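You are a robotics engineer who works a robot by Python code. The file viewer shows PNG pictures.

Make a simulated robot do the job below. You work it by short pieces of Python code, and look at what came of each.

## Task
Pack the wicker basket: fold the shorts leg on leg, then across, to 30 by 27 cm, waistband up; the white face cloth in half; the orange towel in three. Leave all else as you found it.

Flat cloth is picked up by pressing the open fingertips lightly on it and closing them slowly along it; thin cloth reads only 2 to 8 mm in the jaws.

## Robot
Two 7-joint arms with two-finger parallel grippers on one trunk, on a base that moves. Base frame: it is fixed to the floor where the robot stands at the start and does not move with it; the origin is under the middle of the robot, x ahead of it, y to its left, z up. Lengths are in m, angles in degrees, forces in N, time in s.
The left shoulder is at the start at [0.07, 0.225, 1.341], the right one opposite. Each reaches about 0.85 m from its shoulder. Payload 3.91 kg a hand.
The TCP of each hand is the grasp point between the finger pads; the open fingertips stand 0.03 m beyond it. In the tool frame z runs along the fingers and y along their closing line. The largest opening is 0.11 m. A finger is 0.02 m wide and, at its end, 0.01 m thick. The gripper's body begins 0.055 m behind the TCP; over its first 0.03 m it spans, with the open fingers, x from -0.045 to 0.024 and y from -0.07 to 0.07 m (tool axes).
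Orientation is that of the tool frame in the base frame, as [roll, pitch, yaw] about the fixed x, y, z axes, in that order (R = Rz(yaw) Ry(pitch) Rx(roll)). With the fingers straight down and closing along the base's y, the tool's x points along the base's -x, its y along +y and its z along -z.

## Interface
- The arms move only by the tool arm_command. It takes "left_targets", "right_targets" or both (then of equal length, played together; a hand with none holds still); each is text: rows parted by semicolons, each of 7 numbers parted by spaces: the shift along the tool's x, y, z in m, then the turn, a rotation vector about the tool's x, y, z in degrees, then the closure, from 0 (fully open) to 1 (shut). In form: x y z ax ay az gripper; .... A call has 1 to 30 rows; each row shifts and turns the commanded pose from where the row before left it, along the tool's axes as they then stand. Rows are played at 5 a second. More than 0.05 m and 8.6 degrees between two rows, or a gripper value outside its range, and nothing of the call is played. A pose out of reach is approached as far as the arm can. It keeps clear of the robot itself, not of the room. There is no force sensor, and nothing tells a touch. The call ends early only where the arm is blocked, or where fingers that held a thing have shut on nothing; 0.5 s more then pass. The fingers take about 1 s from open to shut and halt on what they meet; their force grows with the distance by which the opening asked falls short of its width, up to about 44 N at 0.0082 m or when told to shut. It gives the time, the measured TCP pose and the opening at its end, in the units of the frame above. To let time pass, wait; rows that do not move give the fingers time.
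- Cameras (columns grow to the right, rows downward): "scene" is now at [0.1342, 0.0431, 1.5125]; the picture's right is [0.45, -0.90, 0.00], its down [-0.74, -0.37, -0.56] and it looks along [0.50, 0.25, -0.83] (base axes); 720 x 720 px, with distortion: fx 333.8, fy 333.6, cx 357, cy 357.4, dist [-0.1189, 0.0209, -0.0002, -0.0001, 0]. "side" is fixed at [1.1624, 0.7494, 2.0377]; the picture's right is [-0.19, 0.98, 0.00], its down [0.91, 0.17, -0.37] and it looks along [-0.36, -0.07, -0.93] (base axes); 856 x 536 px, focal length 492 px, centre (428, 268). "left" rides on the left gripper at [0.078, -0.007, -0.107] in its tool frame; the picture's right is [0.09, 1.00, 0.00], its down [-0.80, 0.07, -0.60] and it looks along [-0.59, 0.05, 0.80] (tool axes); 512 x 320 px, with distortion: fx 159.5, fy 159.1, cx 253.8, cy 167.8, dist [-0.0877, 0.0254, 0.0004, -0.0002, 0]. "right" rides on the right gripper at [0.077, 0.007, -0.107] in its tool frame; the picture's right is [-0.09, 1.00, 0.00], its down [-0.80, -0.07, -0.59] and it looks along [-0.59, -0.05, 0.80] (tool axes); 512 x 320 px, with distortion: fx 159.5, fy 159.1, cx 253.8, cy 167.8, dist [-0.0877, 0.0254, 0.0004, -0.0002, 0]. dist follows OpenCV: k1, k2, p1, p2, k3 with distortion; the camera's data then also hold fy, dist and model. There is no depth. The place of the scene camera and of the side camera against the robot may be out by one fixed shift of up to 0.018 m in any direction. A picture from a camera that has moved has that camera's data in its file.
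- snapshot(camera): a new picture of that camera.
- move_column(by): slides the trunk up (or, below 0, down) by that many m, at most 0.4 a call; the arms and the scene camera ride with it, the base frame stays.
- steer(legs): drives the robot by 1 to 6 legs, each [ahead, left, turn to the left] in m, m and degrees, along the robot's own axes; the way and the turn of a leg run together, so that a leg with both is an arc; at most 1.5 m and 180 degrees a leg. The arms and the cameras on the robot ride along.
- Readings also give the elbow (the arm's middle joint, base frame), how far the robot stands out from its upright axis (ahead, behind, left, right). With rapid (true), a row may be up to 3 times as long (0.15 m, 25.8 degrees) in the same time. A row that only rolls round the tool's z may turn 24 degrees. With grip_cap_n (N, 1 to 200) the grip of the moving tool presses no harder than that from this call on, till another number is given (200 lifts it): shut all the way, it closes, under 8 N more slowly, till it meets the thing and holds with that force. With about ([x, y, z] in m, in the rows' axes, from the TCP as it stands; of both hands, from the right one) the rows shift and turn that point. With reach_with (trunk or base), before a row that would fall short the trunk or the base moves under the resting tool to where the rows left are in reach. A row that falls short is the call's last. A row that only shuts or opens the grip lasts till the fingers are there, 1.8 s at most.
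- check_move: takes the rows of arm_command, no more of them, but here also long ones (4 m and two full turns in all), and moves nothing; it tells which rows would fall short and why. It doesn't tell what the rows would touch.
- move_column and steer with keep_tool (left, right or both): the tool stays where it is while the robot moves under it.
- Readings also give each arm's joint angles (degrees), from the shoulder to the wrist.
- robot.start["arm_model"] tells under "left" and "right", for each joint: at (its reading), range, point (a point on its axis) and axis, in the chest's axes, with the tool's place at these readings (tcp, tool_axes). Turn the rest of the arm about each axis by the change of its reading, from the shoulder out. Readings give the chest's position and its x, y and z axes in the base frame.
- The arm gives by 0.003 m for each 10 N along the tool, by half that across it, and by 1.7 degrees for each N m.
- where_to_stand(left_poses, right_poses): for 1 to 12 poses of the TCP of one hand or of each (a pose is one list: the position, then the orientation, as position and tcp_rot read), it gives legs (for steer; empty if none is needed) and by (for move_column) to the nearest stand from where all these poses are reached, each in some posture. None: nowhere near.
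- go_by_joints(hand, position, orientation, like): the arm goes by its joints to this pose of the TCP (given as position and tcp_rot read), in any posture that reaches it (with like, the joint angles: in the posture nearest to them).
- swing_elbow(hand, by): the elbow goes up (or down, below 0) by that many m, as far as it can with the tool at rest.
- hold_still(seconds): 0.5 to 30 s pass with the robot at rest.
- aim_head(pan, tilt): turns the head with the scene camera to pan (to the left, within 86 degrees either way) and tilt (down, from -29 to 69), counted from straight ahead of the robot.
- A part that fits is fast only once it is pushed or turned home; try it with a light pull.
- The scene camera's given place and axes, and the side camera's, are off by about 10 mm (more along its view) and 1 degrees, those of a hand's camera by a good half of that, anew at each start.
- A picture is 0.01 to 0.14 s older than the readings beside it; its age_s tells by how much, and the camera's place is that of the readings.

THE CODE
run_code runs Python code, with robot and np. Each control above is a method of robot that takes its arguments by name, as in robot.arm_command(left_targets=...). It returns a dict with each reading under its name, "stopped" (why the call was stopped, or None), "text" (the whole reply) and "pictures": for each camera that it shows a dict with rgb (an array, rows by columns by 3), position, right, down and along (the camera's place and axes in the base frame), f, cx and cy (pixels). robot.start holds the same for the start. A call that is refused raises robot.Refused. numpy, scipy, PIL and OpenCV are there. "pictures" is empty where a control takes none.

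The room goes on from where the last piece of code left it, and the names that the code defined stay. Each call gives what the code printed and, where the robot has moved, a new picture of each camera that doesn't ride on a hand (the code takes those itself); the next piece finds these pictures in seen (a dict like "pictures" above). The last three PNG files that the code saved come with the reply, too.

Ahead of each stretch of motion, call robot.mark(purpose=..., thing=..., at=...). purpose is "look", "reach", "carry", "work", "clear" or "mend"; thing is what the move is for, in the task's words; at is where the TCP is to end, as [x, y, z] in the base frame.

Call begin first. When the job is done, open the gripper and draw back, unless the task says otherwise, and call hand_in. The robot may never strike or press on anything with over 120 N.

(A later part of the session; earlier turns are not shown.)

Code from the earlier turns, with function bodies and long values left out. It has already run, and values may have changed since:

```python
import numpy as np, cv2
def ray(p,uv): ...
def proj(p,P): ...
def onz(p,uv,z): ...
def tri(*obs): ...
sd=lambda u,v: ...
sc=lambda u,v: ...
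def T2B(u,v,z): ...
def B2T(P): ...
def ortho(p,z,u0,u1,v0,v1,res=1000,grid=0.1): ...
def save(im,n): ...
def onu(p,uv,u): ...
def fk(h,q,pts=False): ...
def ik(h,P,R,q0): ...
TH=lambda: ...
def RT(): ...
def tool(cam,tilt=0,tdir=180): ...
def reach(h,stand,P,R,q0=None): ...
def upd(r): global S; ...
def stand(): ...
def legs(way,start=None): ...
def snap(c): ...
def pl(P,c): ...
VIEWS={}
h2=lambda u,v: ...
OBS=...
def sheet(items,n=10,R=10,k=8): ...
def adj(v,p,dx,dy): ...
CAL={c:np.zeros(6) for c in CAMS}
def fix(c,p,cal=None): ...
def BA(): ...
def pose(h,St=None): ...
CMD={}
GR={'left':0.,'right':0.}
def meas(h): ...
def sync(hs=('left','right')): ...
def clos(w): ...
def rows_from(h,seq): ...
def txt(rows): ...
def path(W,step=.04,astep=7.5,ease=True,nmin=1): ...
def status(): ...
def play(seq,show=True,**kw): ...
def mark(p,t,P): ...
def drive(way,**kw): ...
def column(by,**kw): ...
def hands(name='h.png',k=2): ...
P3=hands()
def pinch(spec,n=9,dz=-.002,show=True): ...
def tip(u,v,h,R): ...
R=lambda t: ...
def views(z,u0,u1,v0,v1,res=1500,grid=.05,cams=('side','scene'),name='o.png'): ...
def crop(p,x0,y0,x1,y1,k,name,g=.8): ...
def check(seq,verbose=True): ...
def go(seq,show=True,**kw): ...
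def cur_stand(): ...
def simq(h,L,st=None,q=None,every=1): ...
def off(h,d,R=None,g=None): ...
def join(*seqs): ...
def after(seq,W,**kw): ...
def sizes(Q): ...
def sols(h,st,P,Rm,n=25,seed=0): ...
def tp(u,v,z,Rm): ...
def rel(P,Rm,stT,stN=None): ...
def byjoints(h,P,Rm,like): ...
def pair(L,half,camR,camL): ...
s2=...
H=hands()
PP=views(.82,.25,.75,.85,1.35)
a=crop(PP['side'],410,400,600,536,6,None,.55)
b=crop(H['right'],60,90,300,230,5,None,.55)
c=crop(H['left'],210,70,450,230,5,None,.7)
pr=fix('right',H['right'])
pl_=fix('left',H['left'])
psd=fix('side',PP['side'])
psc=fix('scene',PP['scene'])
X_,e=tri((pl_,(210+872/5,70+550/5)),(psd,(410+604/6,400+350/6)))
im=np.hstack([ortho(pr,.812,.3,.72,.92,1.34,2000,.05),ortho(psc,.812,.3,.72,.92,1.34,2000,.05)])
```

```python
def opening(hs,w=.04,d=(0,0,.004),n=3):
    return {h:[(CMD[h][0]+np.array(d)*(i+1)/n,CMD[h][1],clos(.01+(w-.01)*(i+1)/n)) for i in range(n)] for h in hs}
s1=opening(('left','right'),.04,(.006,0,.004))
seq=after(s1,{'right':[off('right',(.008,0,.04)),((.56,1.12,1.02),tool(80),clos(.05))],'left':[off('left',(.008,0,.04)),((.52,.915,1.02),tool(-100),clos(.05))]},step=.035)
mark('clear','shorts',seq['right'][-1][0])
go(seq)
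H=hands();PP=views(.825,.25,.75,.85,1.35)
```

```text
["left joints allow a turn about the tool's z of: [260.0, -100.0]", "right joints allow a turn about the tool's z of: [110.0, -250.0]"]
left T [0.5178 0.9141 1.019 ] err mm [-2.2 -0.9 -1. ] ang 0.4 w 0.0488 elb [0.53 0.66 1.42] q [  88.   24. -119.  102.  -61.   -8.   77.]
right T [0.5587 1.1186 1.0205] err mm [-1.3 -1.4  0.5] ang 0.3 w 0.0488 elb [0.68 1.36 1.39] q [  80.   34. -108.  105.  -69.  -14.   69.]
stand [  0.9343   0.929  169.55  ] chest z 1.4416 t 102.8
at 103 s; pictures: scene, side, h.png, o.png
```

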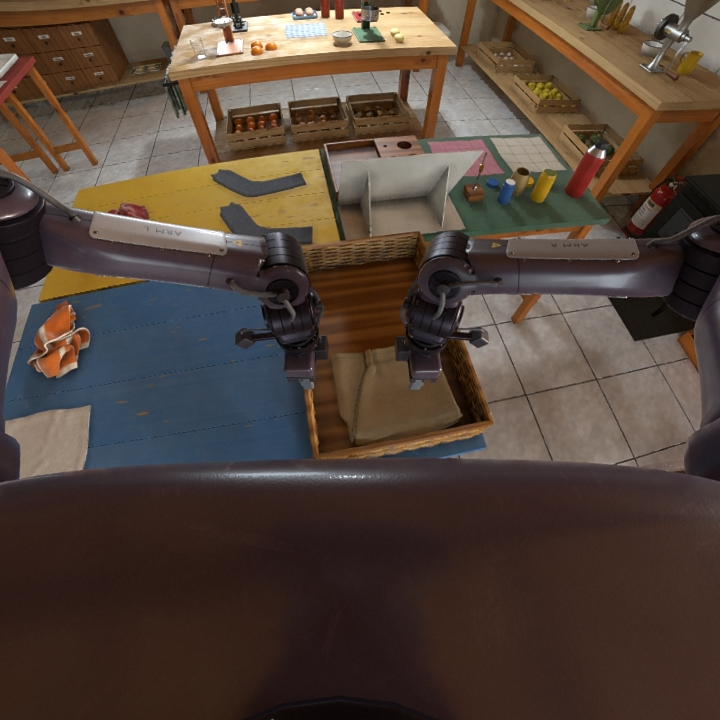

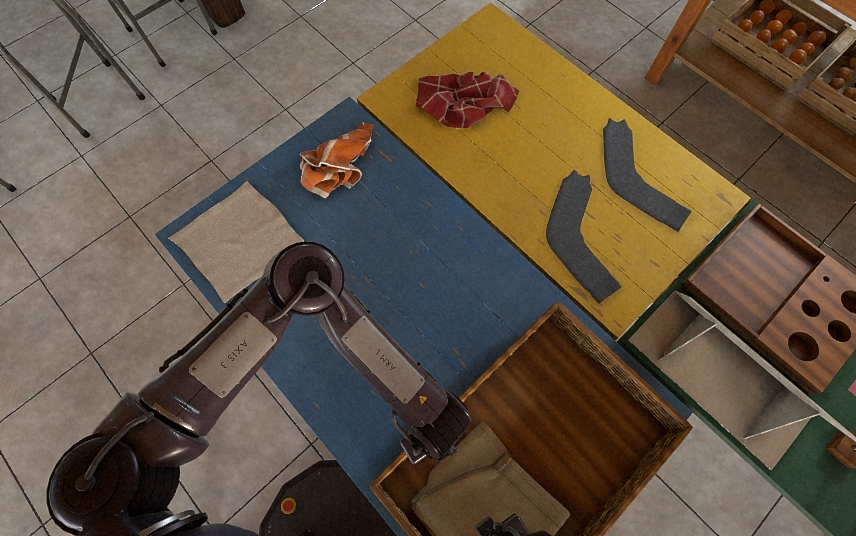

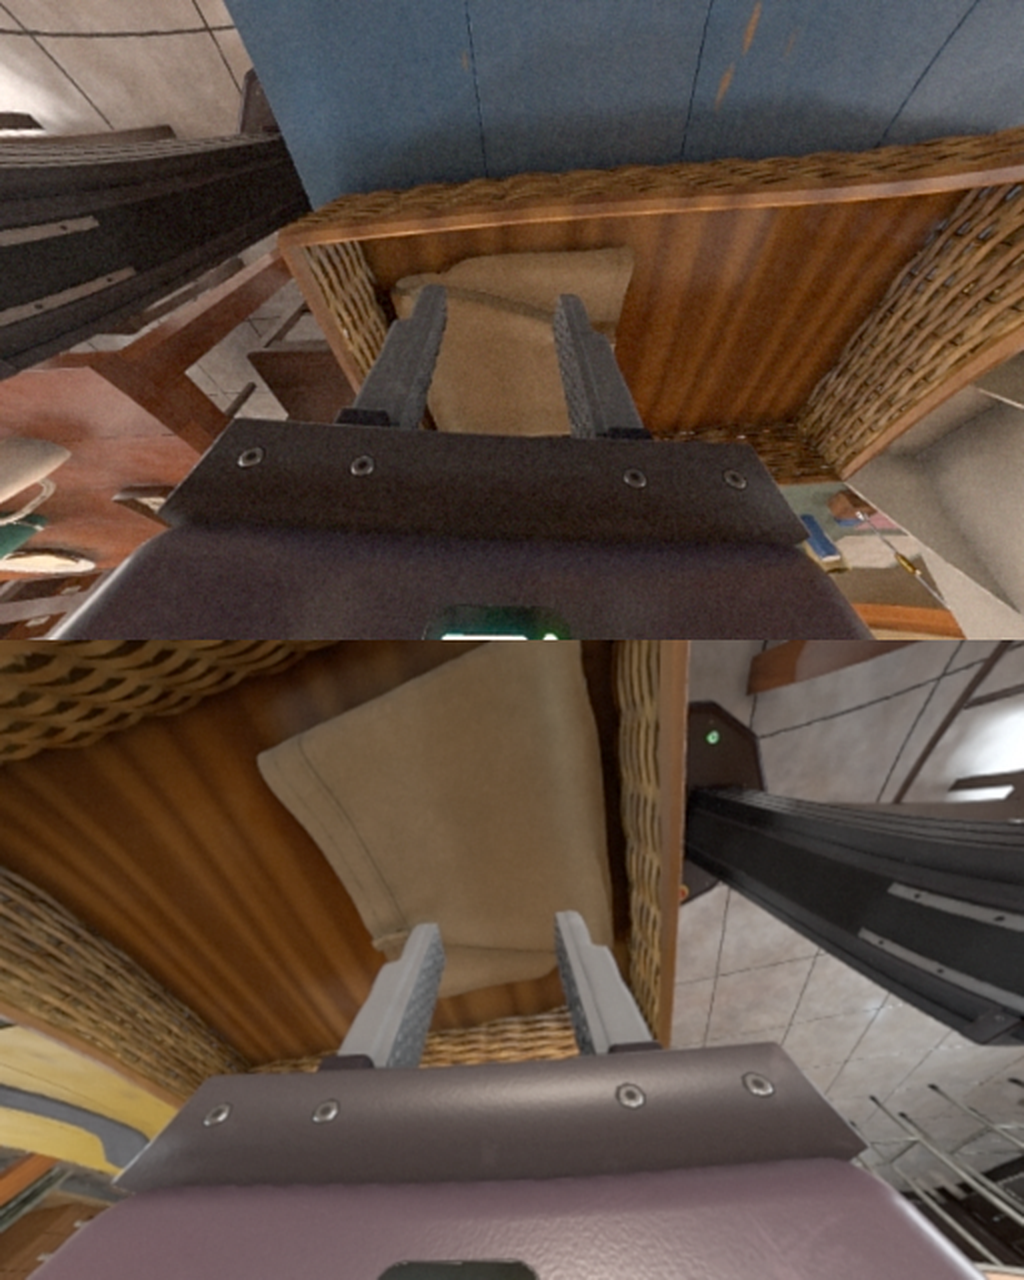

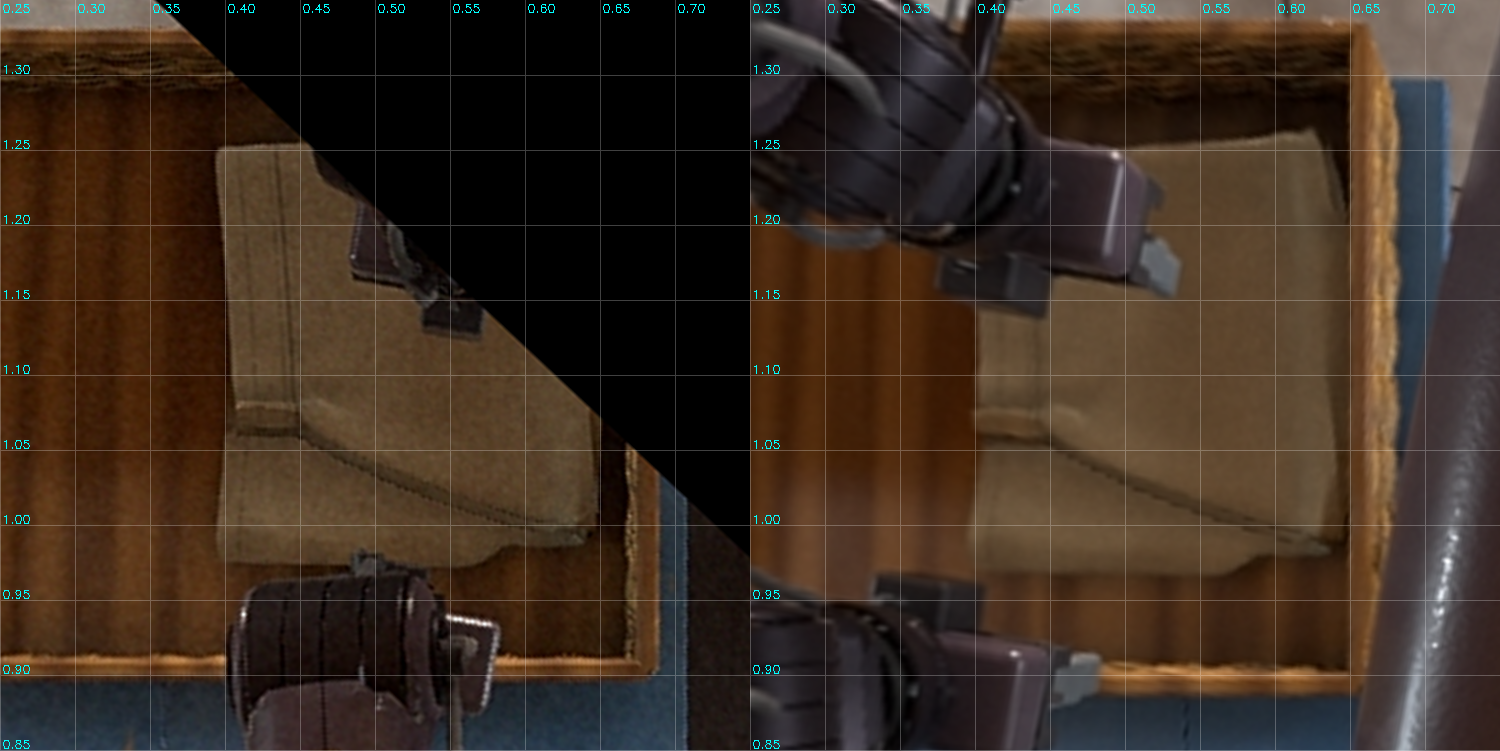

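```python
mark('reach','white face cloth',(.546,.279,.83))
drive([(.99,.20,180)]);column(-.08);status()
g=clos(.046)
seq=path({'right':[((.548,.281,.89),tool(90),g),((.546,.279,.862),None,g)],'left':[((.551,.062,.89),tool(-90),g),((.549,.059,.862),None,g)]},step=.03)
go(seq)
H=hands()
save(np.hstack([ortho(fix('left',H['left']),.802,.38,.72,-.02,.32,2500,.05),ortho(fix('right',H['right']),.802,.38,.72,0,.34,2500,.05)]),'o.png')
```

```text
drive [  0.9975   0.2051 180.65  ] []
left T [0.5911 0.1135 0.94  ] err mm [0. 0. 0.] ang 0.0 w 0.0488 elb [ 0.65 -0.13  1.34] q [  89.   24. -119.  103.  -61.   -7.   77.]
right T [0.5928 0.3216 0.9411] err mm [0. 0. 0.] ang 0.0 w 0.0488 elb [0.67 0.58 1.31] q [  80.   34. -108.  105.  -69.  -14.   69.]
stand [  0.9976   0.2048 180.65  ] chest z 1.3607 t 108.8
["left joints allow a turn about the tool's z of: [240.0, -130.0]", "right joints allow a turn about the tool's z of: [140.0, -250.0]"]
left T [0.5485 0.0598 0.8622] err mm [-0.5  0.8  0.2] ang 0.4 w 0.0456 elb [ 0.65 -0.14  1.31] q [  81.   25. -125.   87.  -51.   -6.   62.]
right T [0.5454 0.2781 0.8615] err mm [-0.6 -0.9 -0.5] ang 0.3 w 0.0456 elb [0.65 0.51 1.26] q [  72.   20. -110.   80.  -61.  -13.   61.]
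stand [  0.9976   0.2048 180.65  ] chest z 1.3624 t 110.8
at 111 s; pictures: scene, side, h.png, o.png
```

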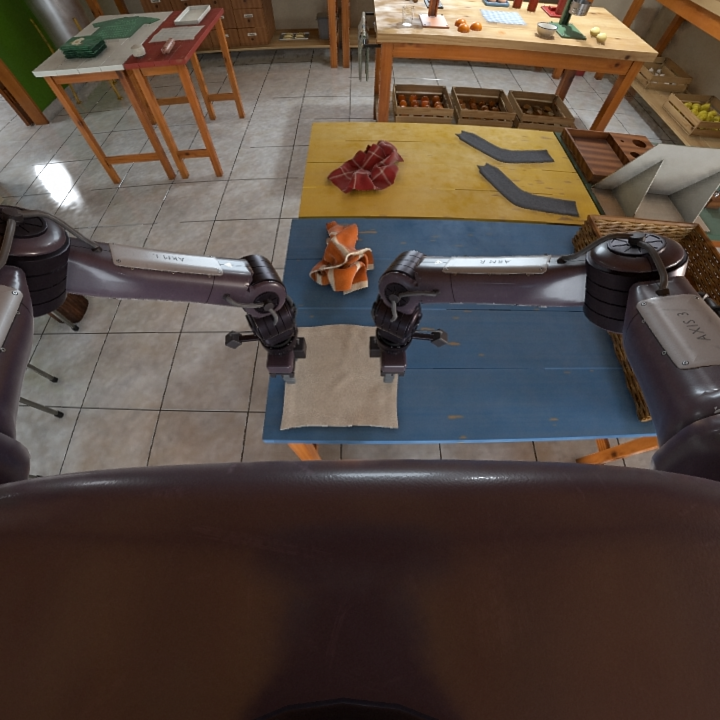

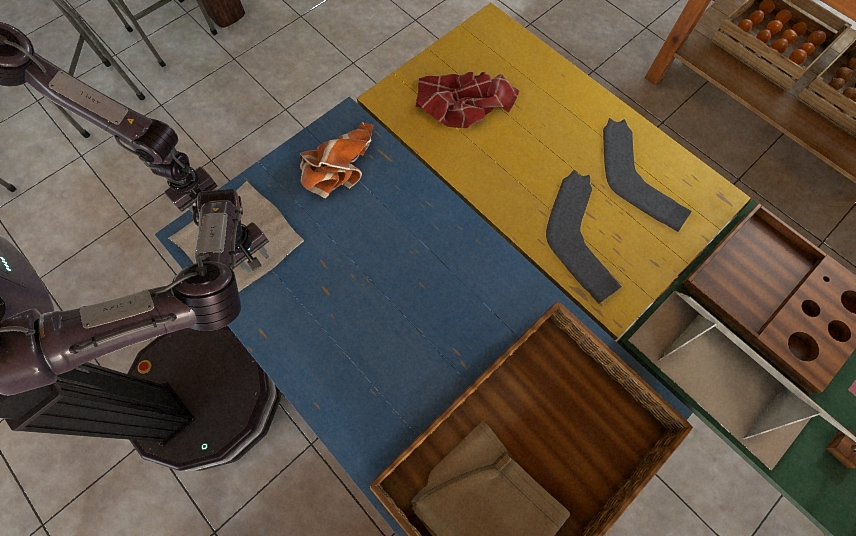

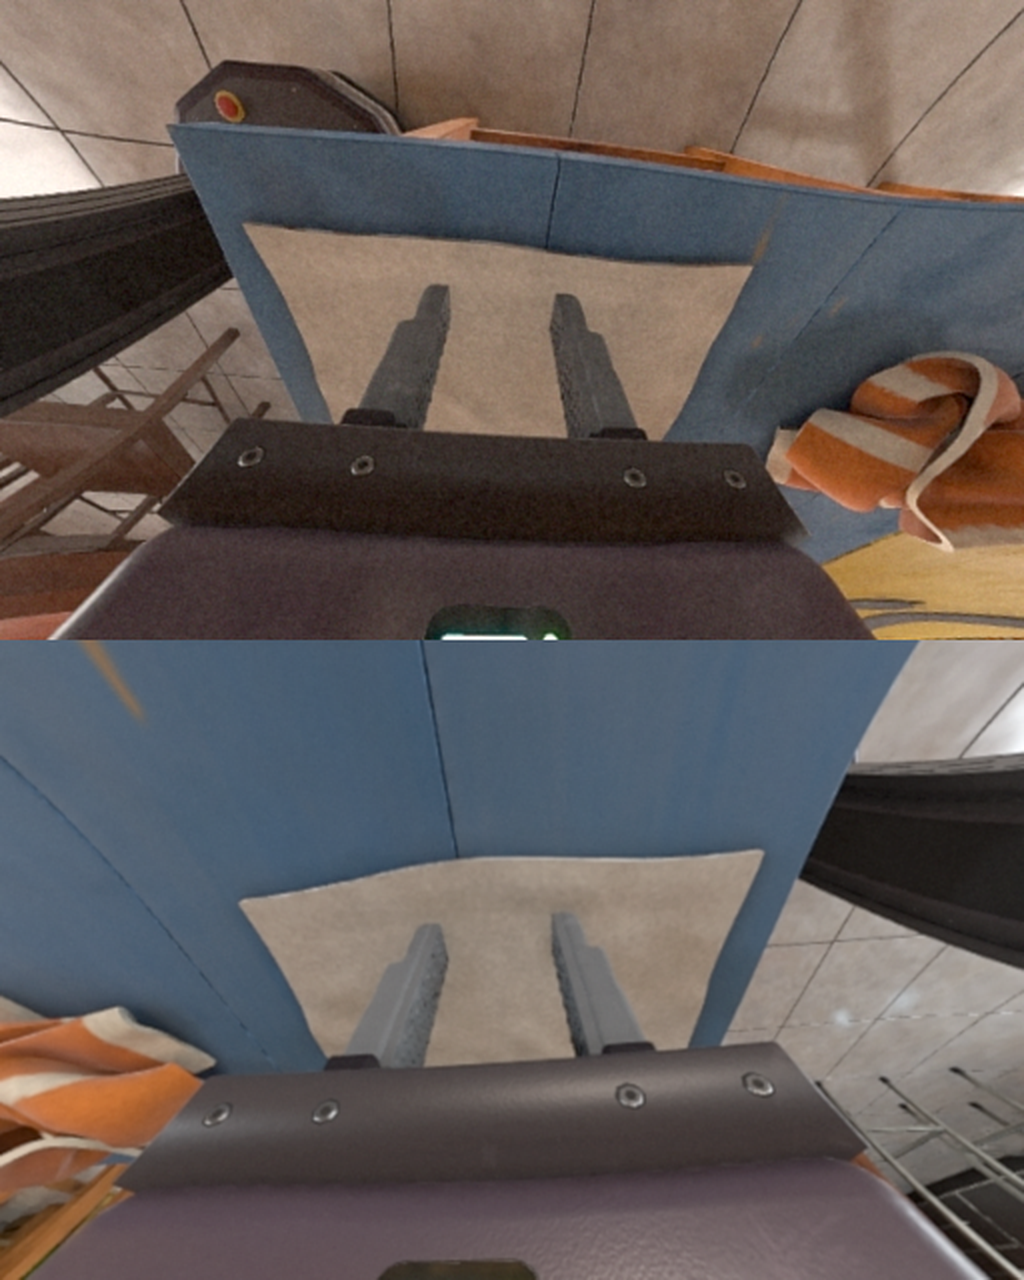

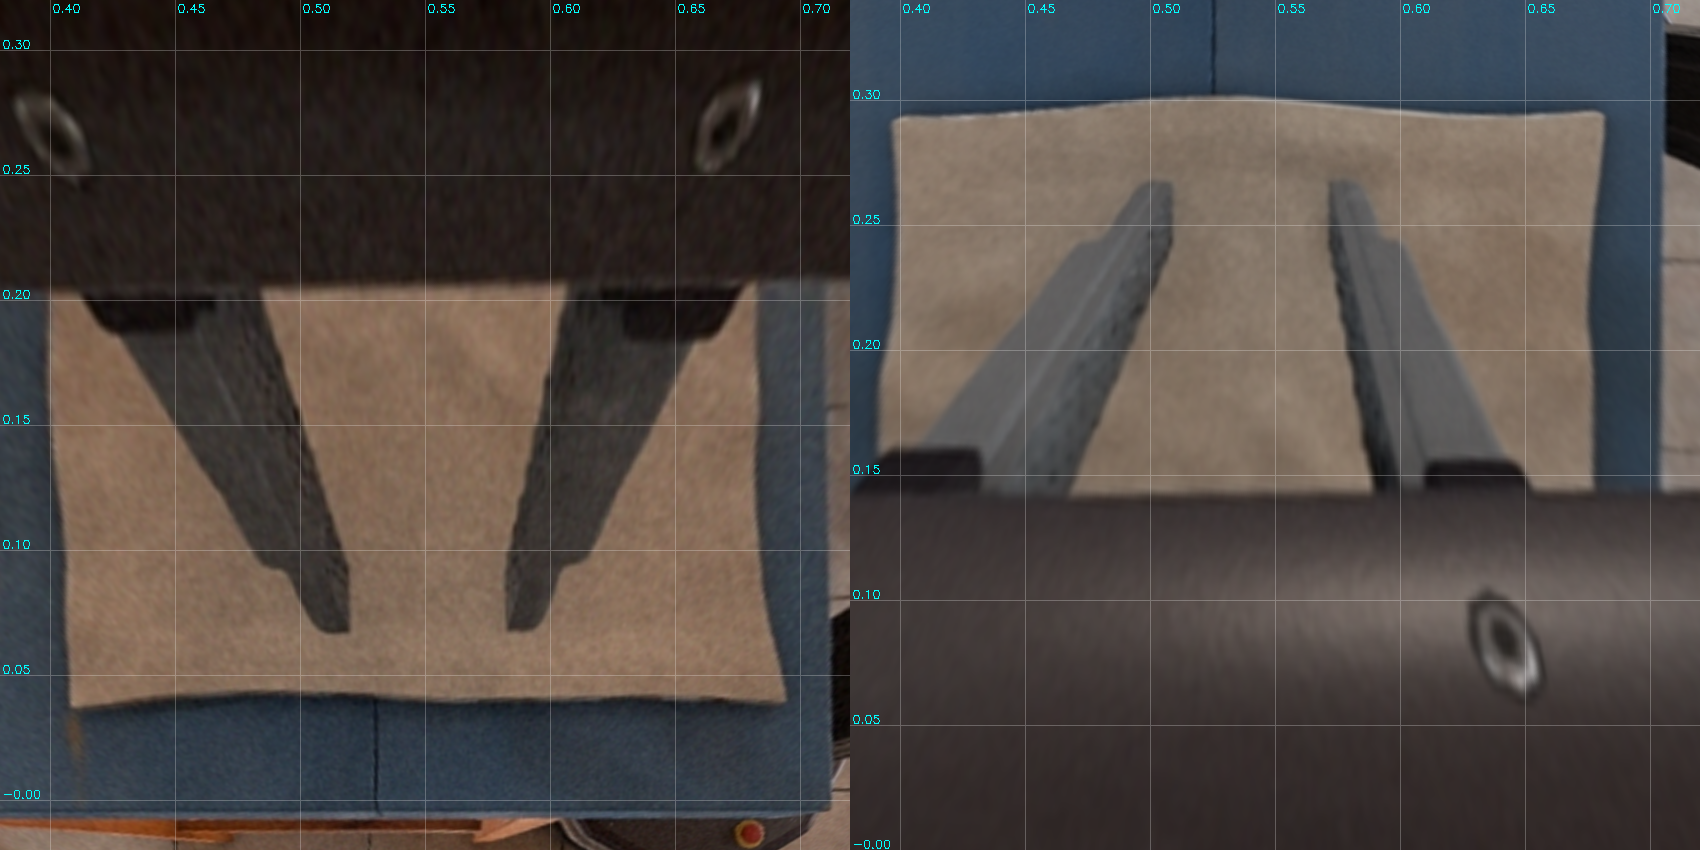

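```python
seq=path({'right':[((.544,.279,.842),None,None),((.544,.279,.828),None,None)],'left':[((.5465,.060,.842),None,None),((.5465,.060,.828),None,None)]},step=.01)
go(seq)
def pinch(spec,n=8,dz=0,show=True):
    seq={}
    for h,d in spec.items():
        P,R=CMD[h];g0=GR[h];L=[]
        for i in range(1,n+2):
            f=min(1,max(0,(i-1)/n));L.append((P+np.array([d[0]*f,d[1]*f,dz*min(1,i/2)-.0001*i]),R,min(1.,g0+(1-g0)*i/n)))
        seq[h]=L
    return play(seq,show)
mark('work','white face cloth',(.544,.279,.83))
pinch({'left':(0,0),'right':(0,0)})
H2=hands()
```

```text
["left joints allow a turn about the tool's z of: [240.0, -300.0]", "right joints allow a turn about the tool's z of: [280.0, -250.0]"]
left T [0.546  0.061  0.8332] err mm [-0.5  1.   5.2] ang 0.3 w 0.0456 elb [ 0.66 -0.13  1.28] q [  76.   24. -122.   80.  -50.   -7.   57.]
right T [0.5434 0.278  0.8331] err mm [-0.6 -1.   5.1] ang 0.1 w 0.0456 elb [0.65 0.5  1.25] q [  69.   17. -111.   74.  -58.  -12.   58.]
stand [  0.9976   0.2048 180.65  ] chest z 1.3621 t 112.2
["left joints allow a turn about the tool's z of: [240.0, -300.0]", "right joints allow a turn about the tool's z of: [280.0, -250.0]"]
left T [0.5455 0.0616 0.8332] err mm [-1.   1.6  6.1] ang 0.3 w 0.0068 elb [ 0.66 -0.13  1.28] q [  76.   24. -122.   80.  -50.   -7.   57.]
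right T [0.543  0.2771 0.8331] err mm [-1.  -1.9  6. ] ang 0.2 w 0.0072 elb [0.65 0.5  1.25] q [  69.   17. -111.   74.  -58.  -12.   58.]
stand [  0.9976   0.2048 180.65  ] chest z 1.3617 t 120.8
at 121 s; pictures: scene, side, h.png
```

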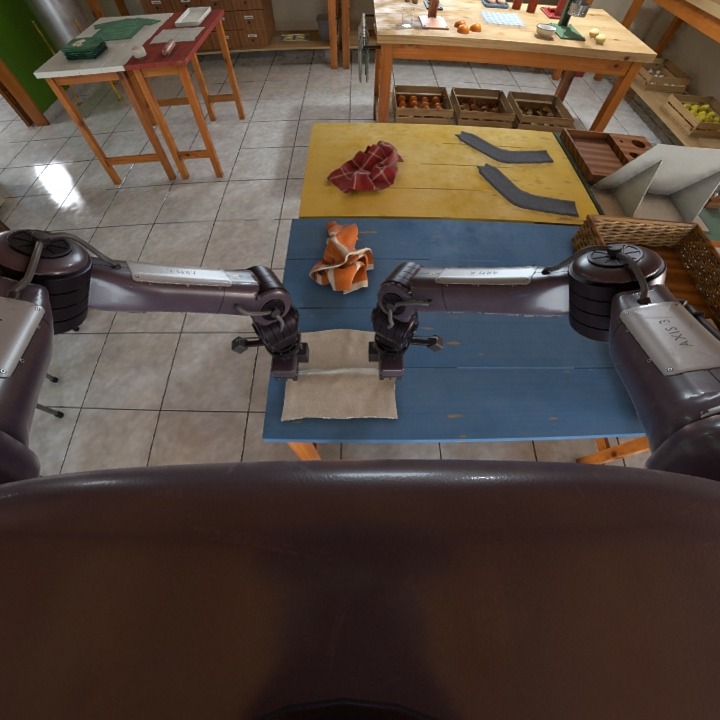

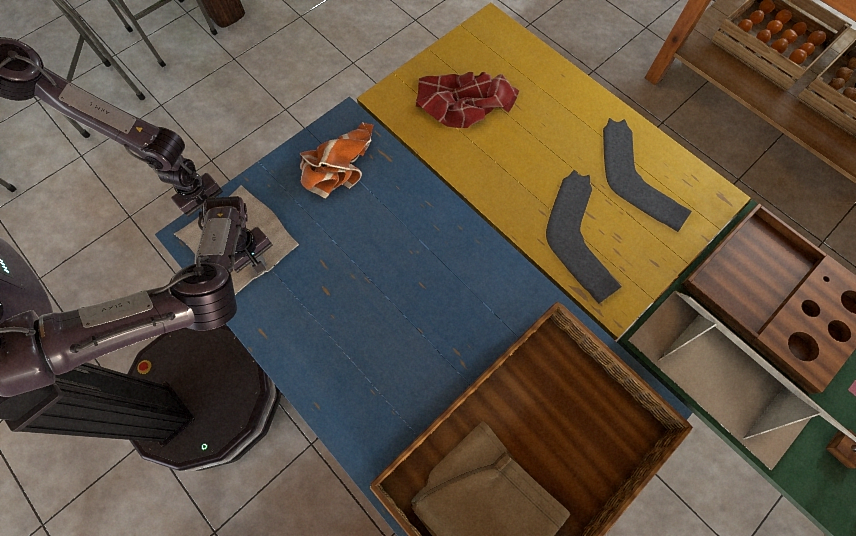

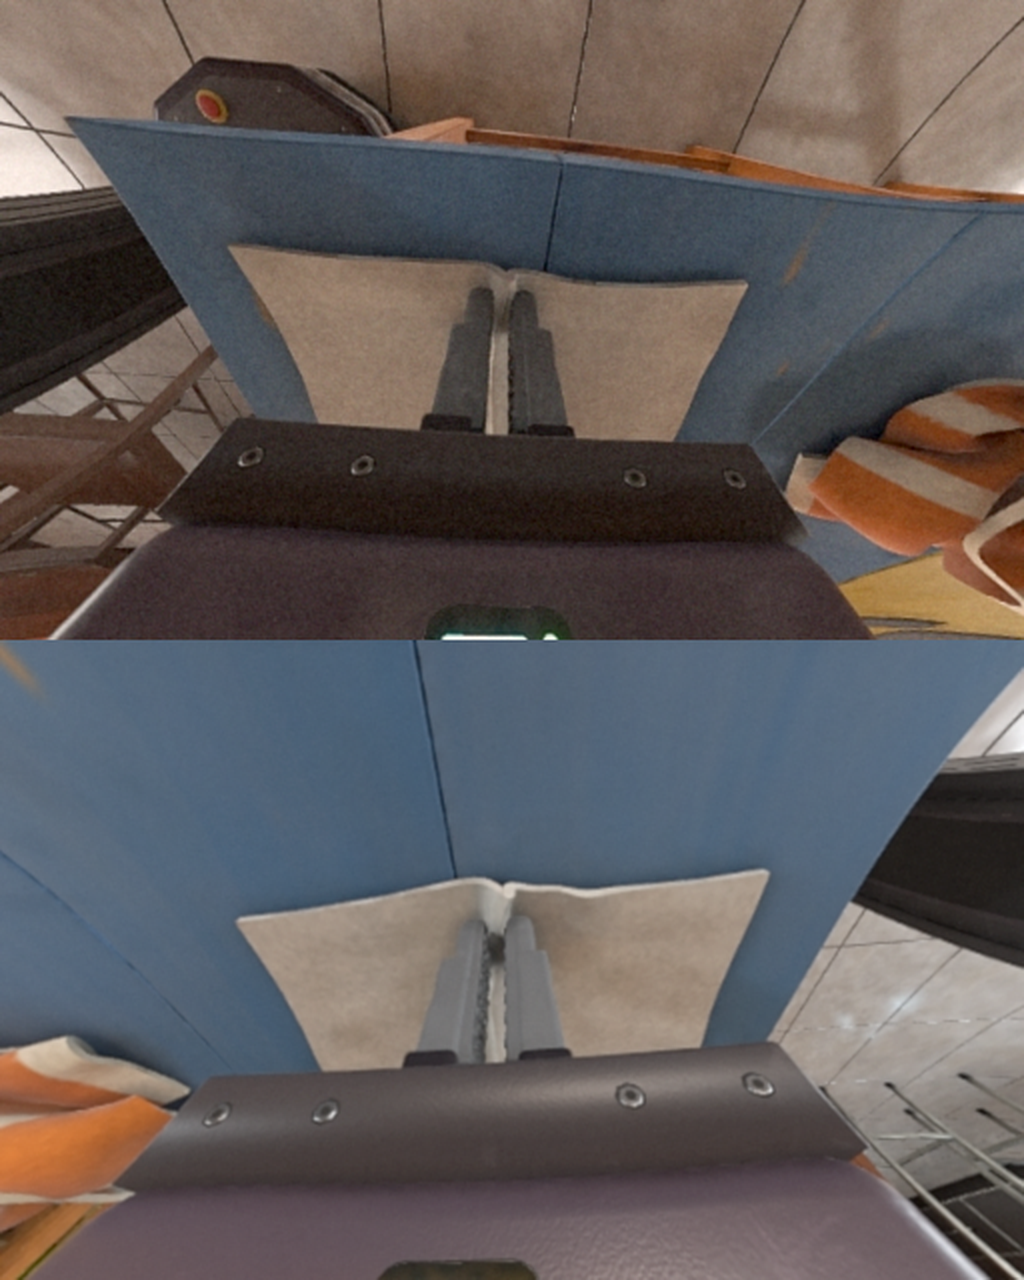

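```python
VIEWS['left7']=('left',H['left']);VIEWS['right7']=('right',H['right'])
OBS['left7']={'fcNR':h2(243,224),'fcNL':h2(754,266),'tblNR':h2(168,127)}
OBS['right7']={'fcFL':h2(240,903),'fcFR':h2(763,851)}
VIEWS['right3']=('right',P3['right']);OBS['right3']={'hLo':h2(533,941),'hLi':h2(127,962)}
VIEWS['left3']=('left',P3['left']);OBS['left3']={'seamW':h2(219,286)}
CAL0={k:v.copy() for k,v in CAL.items()}
X2,zt2=BA()
for n,v in X2.items(): print(n,B2T(v))
s1=path({h:[off(h,(0,0,.035)),off(h,(0,0,.15)),((.44,CMD[h][0][1]+.04,1.10),tool(90 if h=='right' else -90,10,180),None)] for h in CMD},step=.022)
mark('work','white face cloth',s1['right'][-1][0])
go(s1);H=hands()
```

```text
side [ 0.0079 -0.0027 -0.0067] [-0.3993 -0.0601 -0.1677]
scene [ 0.0048  0.0086 -0.0091] [-0.6354  0.6303  0.7744]
left [ 0.0028 -0.0031  0.0012] [-0.7153 -0.2367  0.3086]
right [0.0041 0.0037 0.0067] [-0.5101  0.2771  0.3273]
zt 0.8093358592730152 0.004013602126834794 rms 0.9825683622122334 3.878938607353035
bFL [0.0855 1.2896 0.9183]
bFR [0.6789 1.2975 0.9173]
bNL [0.0835 0.8965 0.9171]
bNR [0.6743 0.8954 0.9206]
crotch [0.3555 0.6572 0.8123]
fcFL [0.4122 0.2979 0.813 ]
fcFR [0.677  0.2974 0.8131]
fcNL [0.4163 0.0366 0.814 ]
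fcNR [0.6813 0.0374 0.8123]
hLi [0.3243 0.8458 0.8144]
hLo [0.0412 0.8469 0.8175]
hRi [0.3919 0.8459 0.8132]
hRo [0.6728 0.8455 0.8216]
seamW [0.3543 0.4269 0.8135]
tblNL [0.0017 0.0044 0.8077]
tblNR [ 0.7004 -0.0022  0.8088]
["left joints allow a turn about the tool's z of: [250.0, -110.0]", "right joints allow a turn about the tool's z of: [110.0, -250.0]"]
left T [0.4397 0.1008 1.0993] err mm [-0.3  0.8 -0.7] ang 0.3 w 0.004 elb [ 0.65 -0.13  1.43] q [ 105.   24. -111.   88.  -71.    5.   64.]
right T [0.44   0.3196 1.0981] err mm [-0.   0.6 -1.9] ang 0.3 w 0.0036 elb [0.65 0.55 1.42] q [ 104.   28. -110.   91.  -72.    3.   63.]
stand [  0.9976   0.2048 180.65  ] chest z 1.3617 t 125.2
at 126 s; pictures: scene, side, h.png
```

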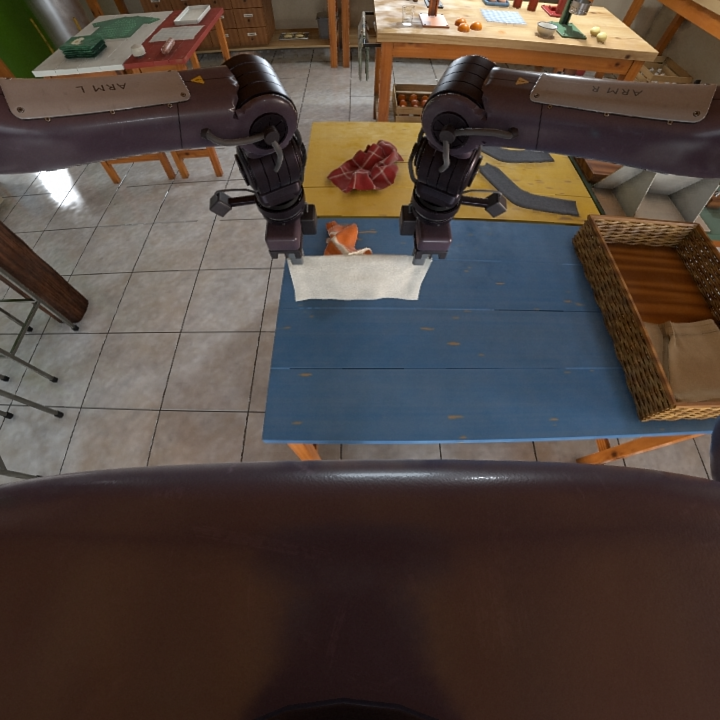

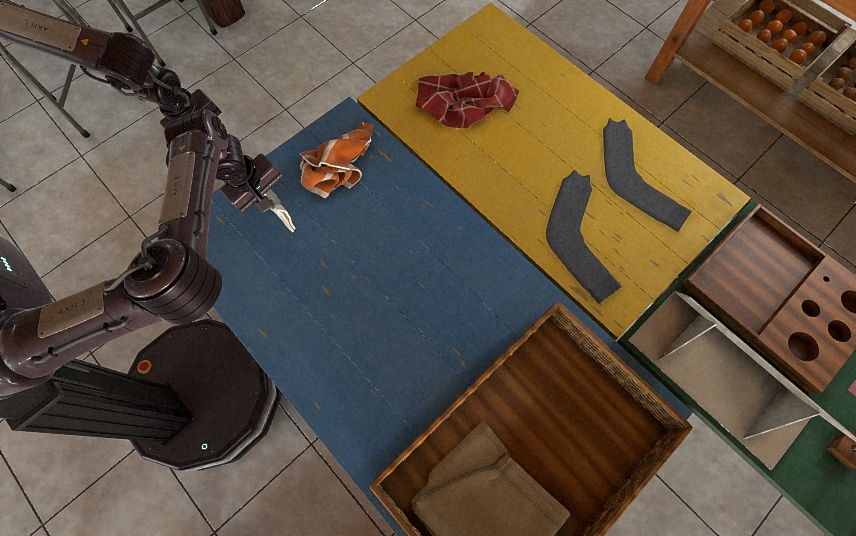

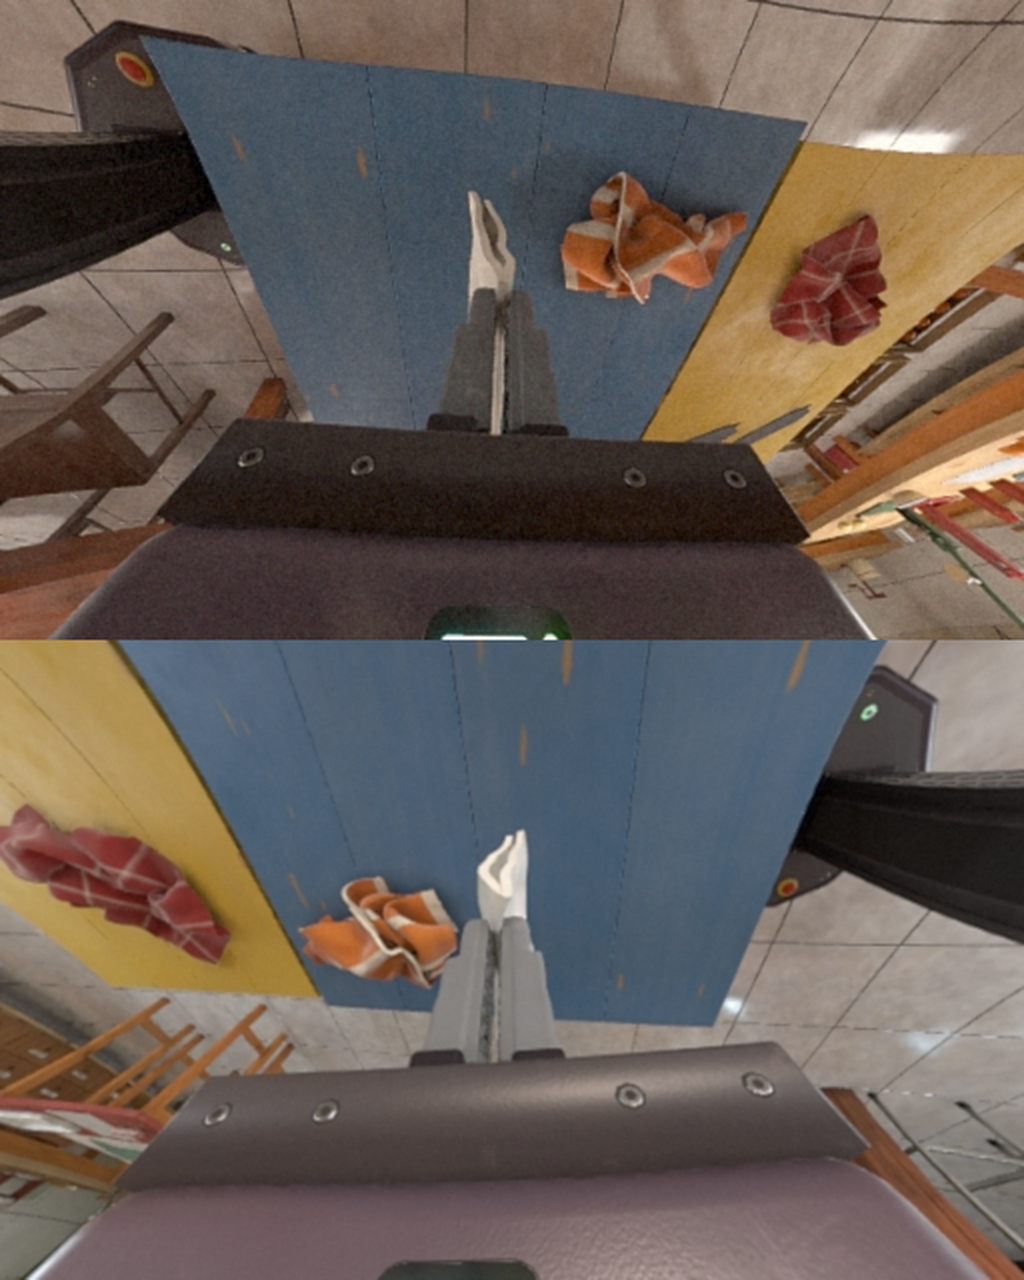

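```python
mark('carry','white face cloth',(.30,1.13,1.10))
drive([(.85,.95,173)]);status()
ZB=.806
s1=path(pair([(.20,1.075,1.04,87,20,180),(.125,1.095,.975,90,26,180),(.112,1.095,ZB+.128,90,28,180)],.1092,0,180),step=.025,astep=5)
s2=after(s1,pair([(.135,1.095,ZB+.095,90,30,180),(.185,1.095,ZB+.05,90,35,180),(.222,1.095,ZB+.022,90,38,180)],.1092,0,180),step=.018)
check(s2);print(len(s1['left']))
PP=views(.812,0,.75,.85,1.35,1200)
```

```text
drive [  0.8397   0.9523 173.65  ] []
left T [0.2773 0.9168 1.099 ] err mm [0. 0. 0.] ang 0.0 w 0.004 elb [0.46 0.66 1.43] q [ 105.   24. -111.   89.  -71.    5.   64.]
right T [0.3043 1.1342 1.0989] err mm [0. 0. 0.] ang 0.0 w 0.0036 elb [0.54 1.34 1.42] q [ 104.   28. -110.   91.  -72.    3.   63.]
stand [  0.8397   0.9523 173.65  ] chest z 1.3617 t 130.4
22 rows: every row is in reach
12
at 131 s; pictures: scene, side, o.png
```

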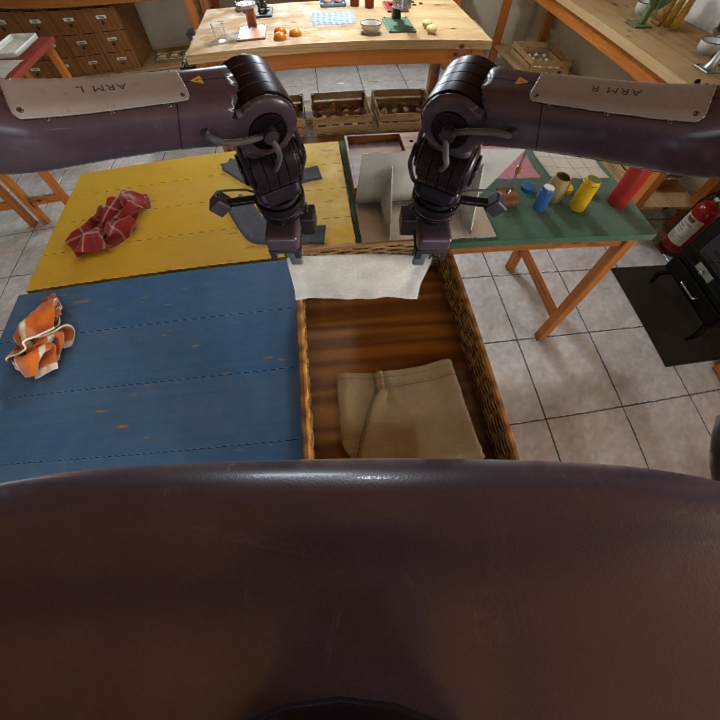

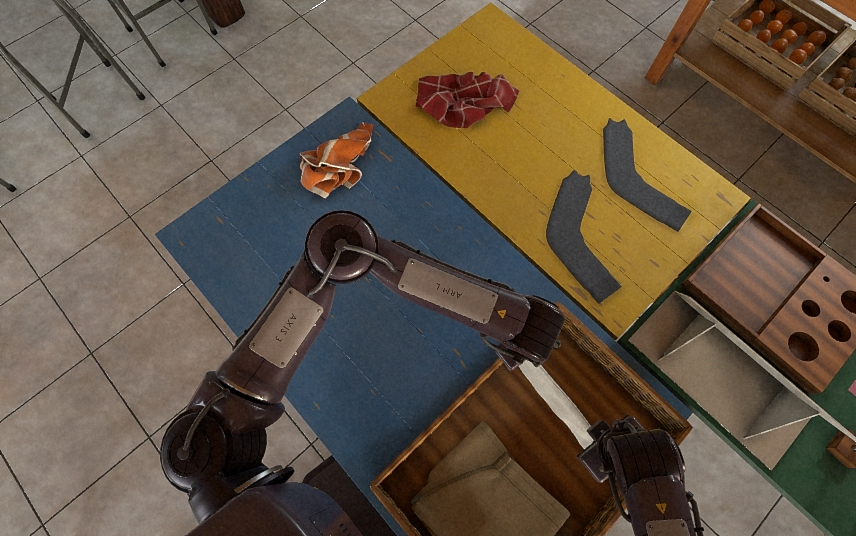

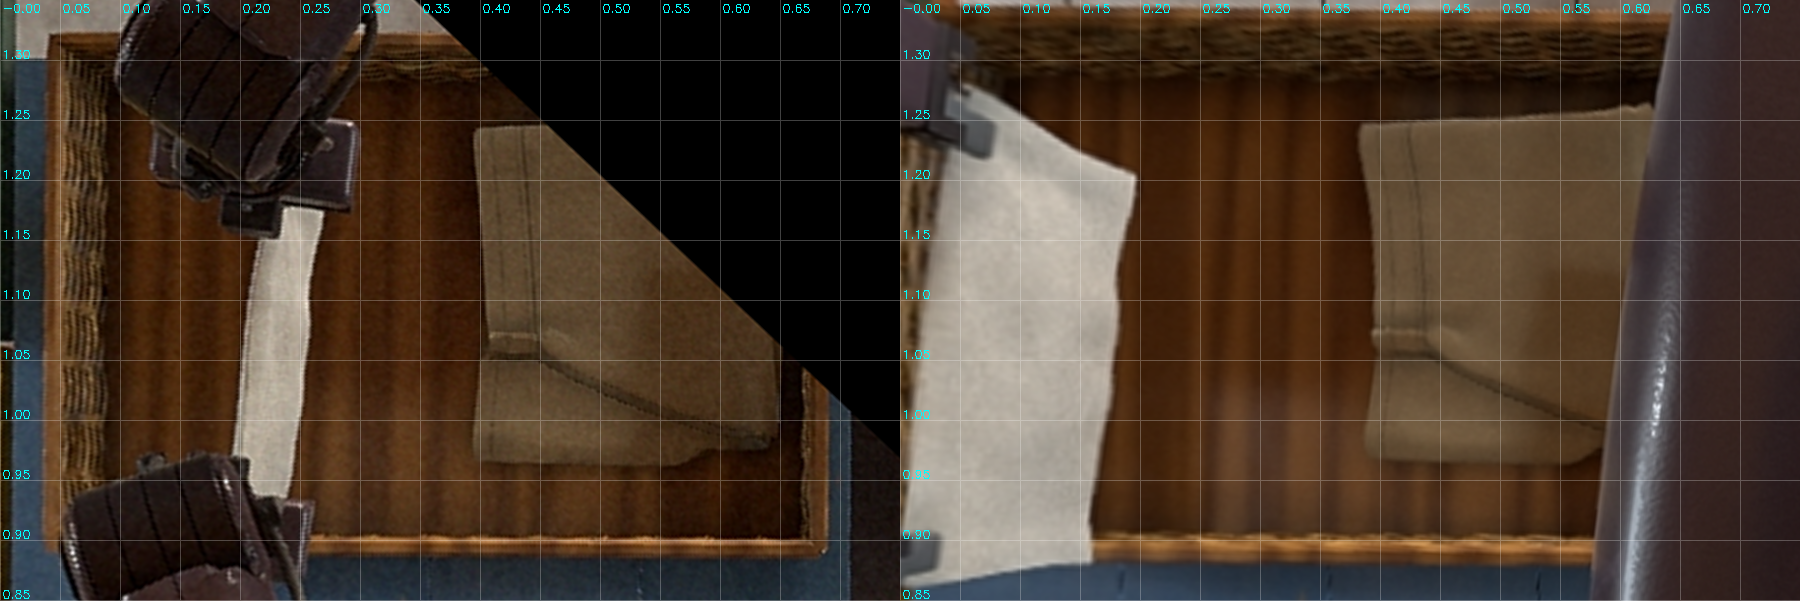

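```python
s1=path(pair([(.20,1.075,1.04,87,18,180),(.132,1.095,.975,90,23,180),(.118,1.095,ZB+.128,90,24,180)],.1092,0,180),step=.025,astep=5)
s2=after(s1,pair([(.137,1.095,ZB+.098,90,24,180),(.182,1.095,ZB+.056,90,23,180),(.215,1.095,ZB+.03,90,21,180)],.1092,0,180),step=.016)
mark('carry','white face cloth',s2['right'][-1][0])
go(s2)
H=hands();PP=views(.812,0,.75,.85,1.35,1200)
```

```text
["left joints allow a turn about the tool's z of: [250.0, -240.0]", "right joints allow a turn about the tool's z of: [290.0, -220.0]"]
left T [0.2253 0.986  0.865 ] err mm [-0.4  0.2  1. ] ang 0.1 w 0.004 elb [0.46 0.79 1.27] q [  74.    0. -119.   48.  -47.  -12.   59.]
right T [0.2253 1.2048 0.8647] err mm [-0.4  0.6  0.7] ang 0.3 w 0.0036 elb [0.53 1.31 1.28] q [  76.   21. -121.   57.  -36.   -5.   36.]
stand [  0.8397   0.9525 173.65  ] chest z 1.3618 t 136.6
at 137 s; pictures: scene, side, h.png, o.png
```

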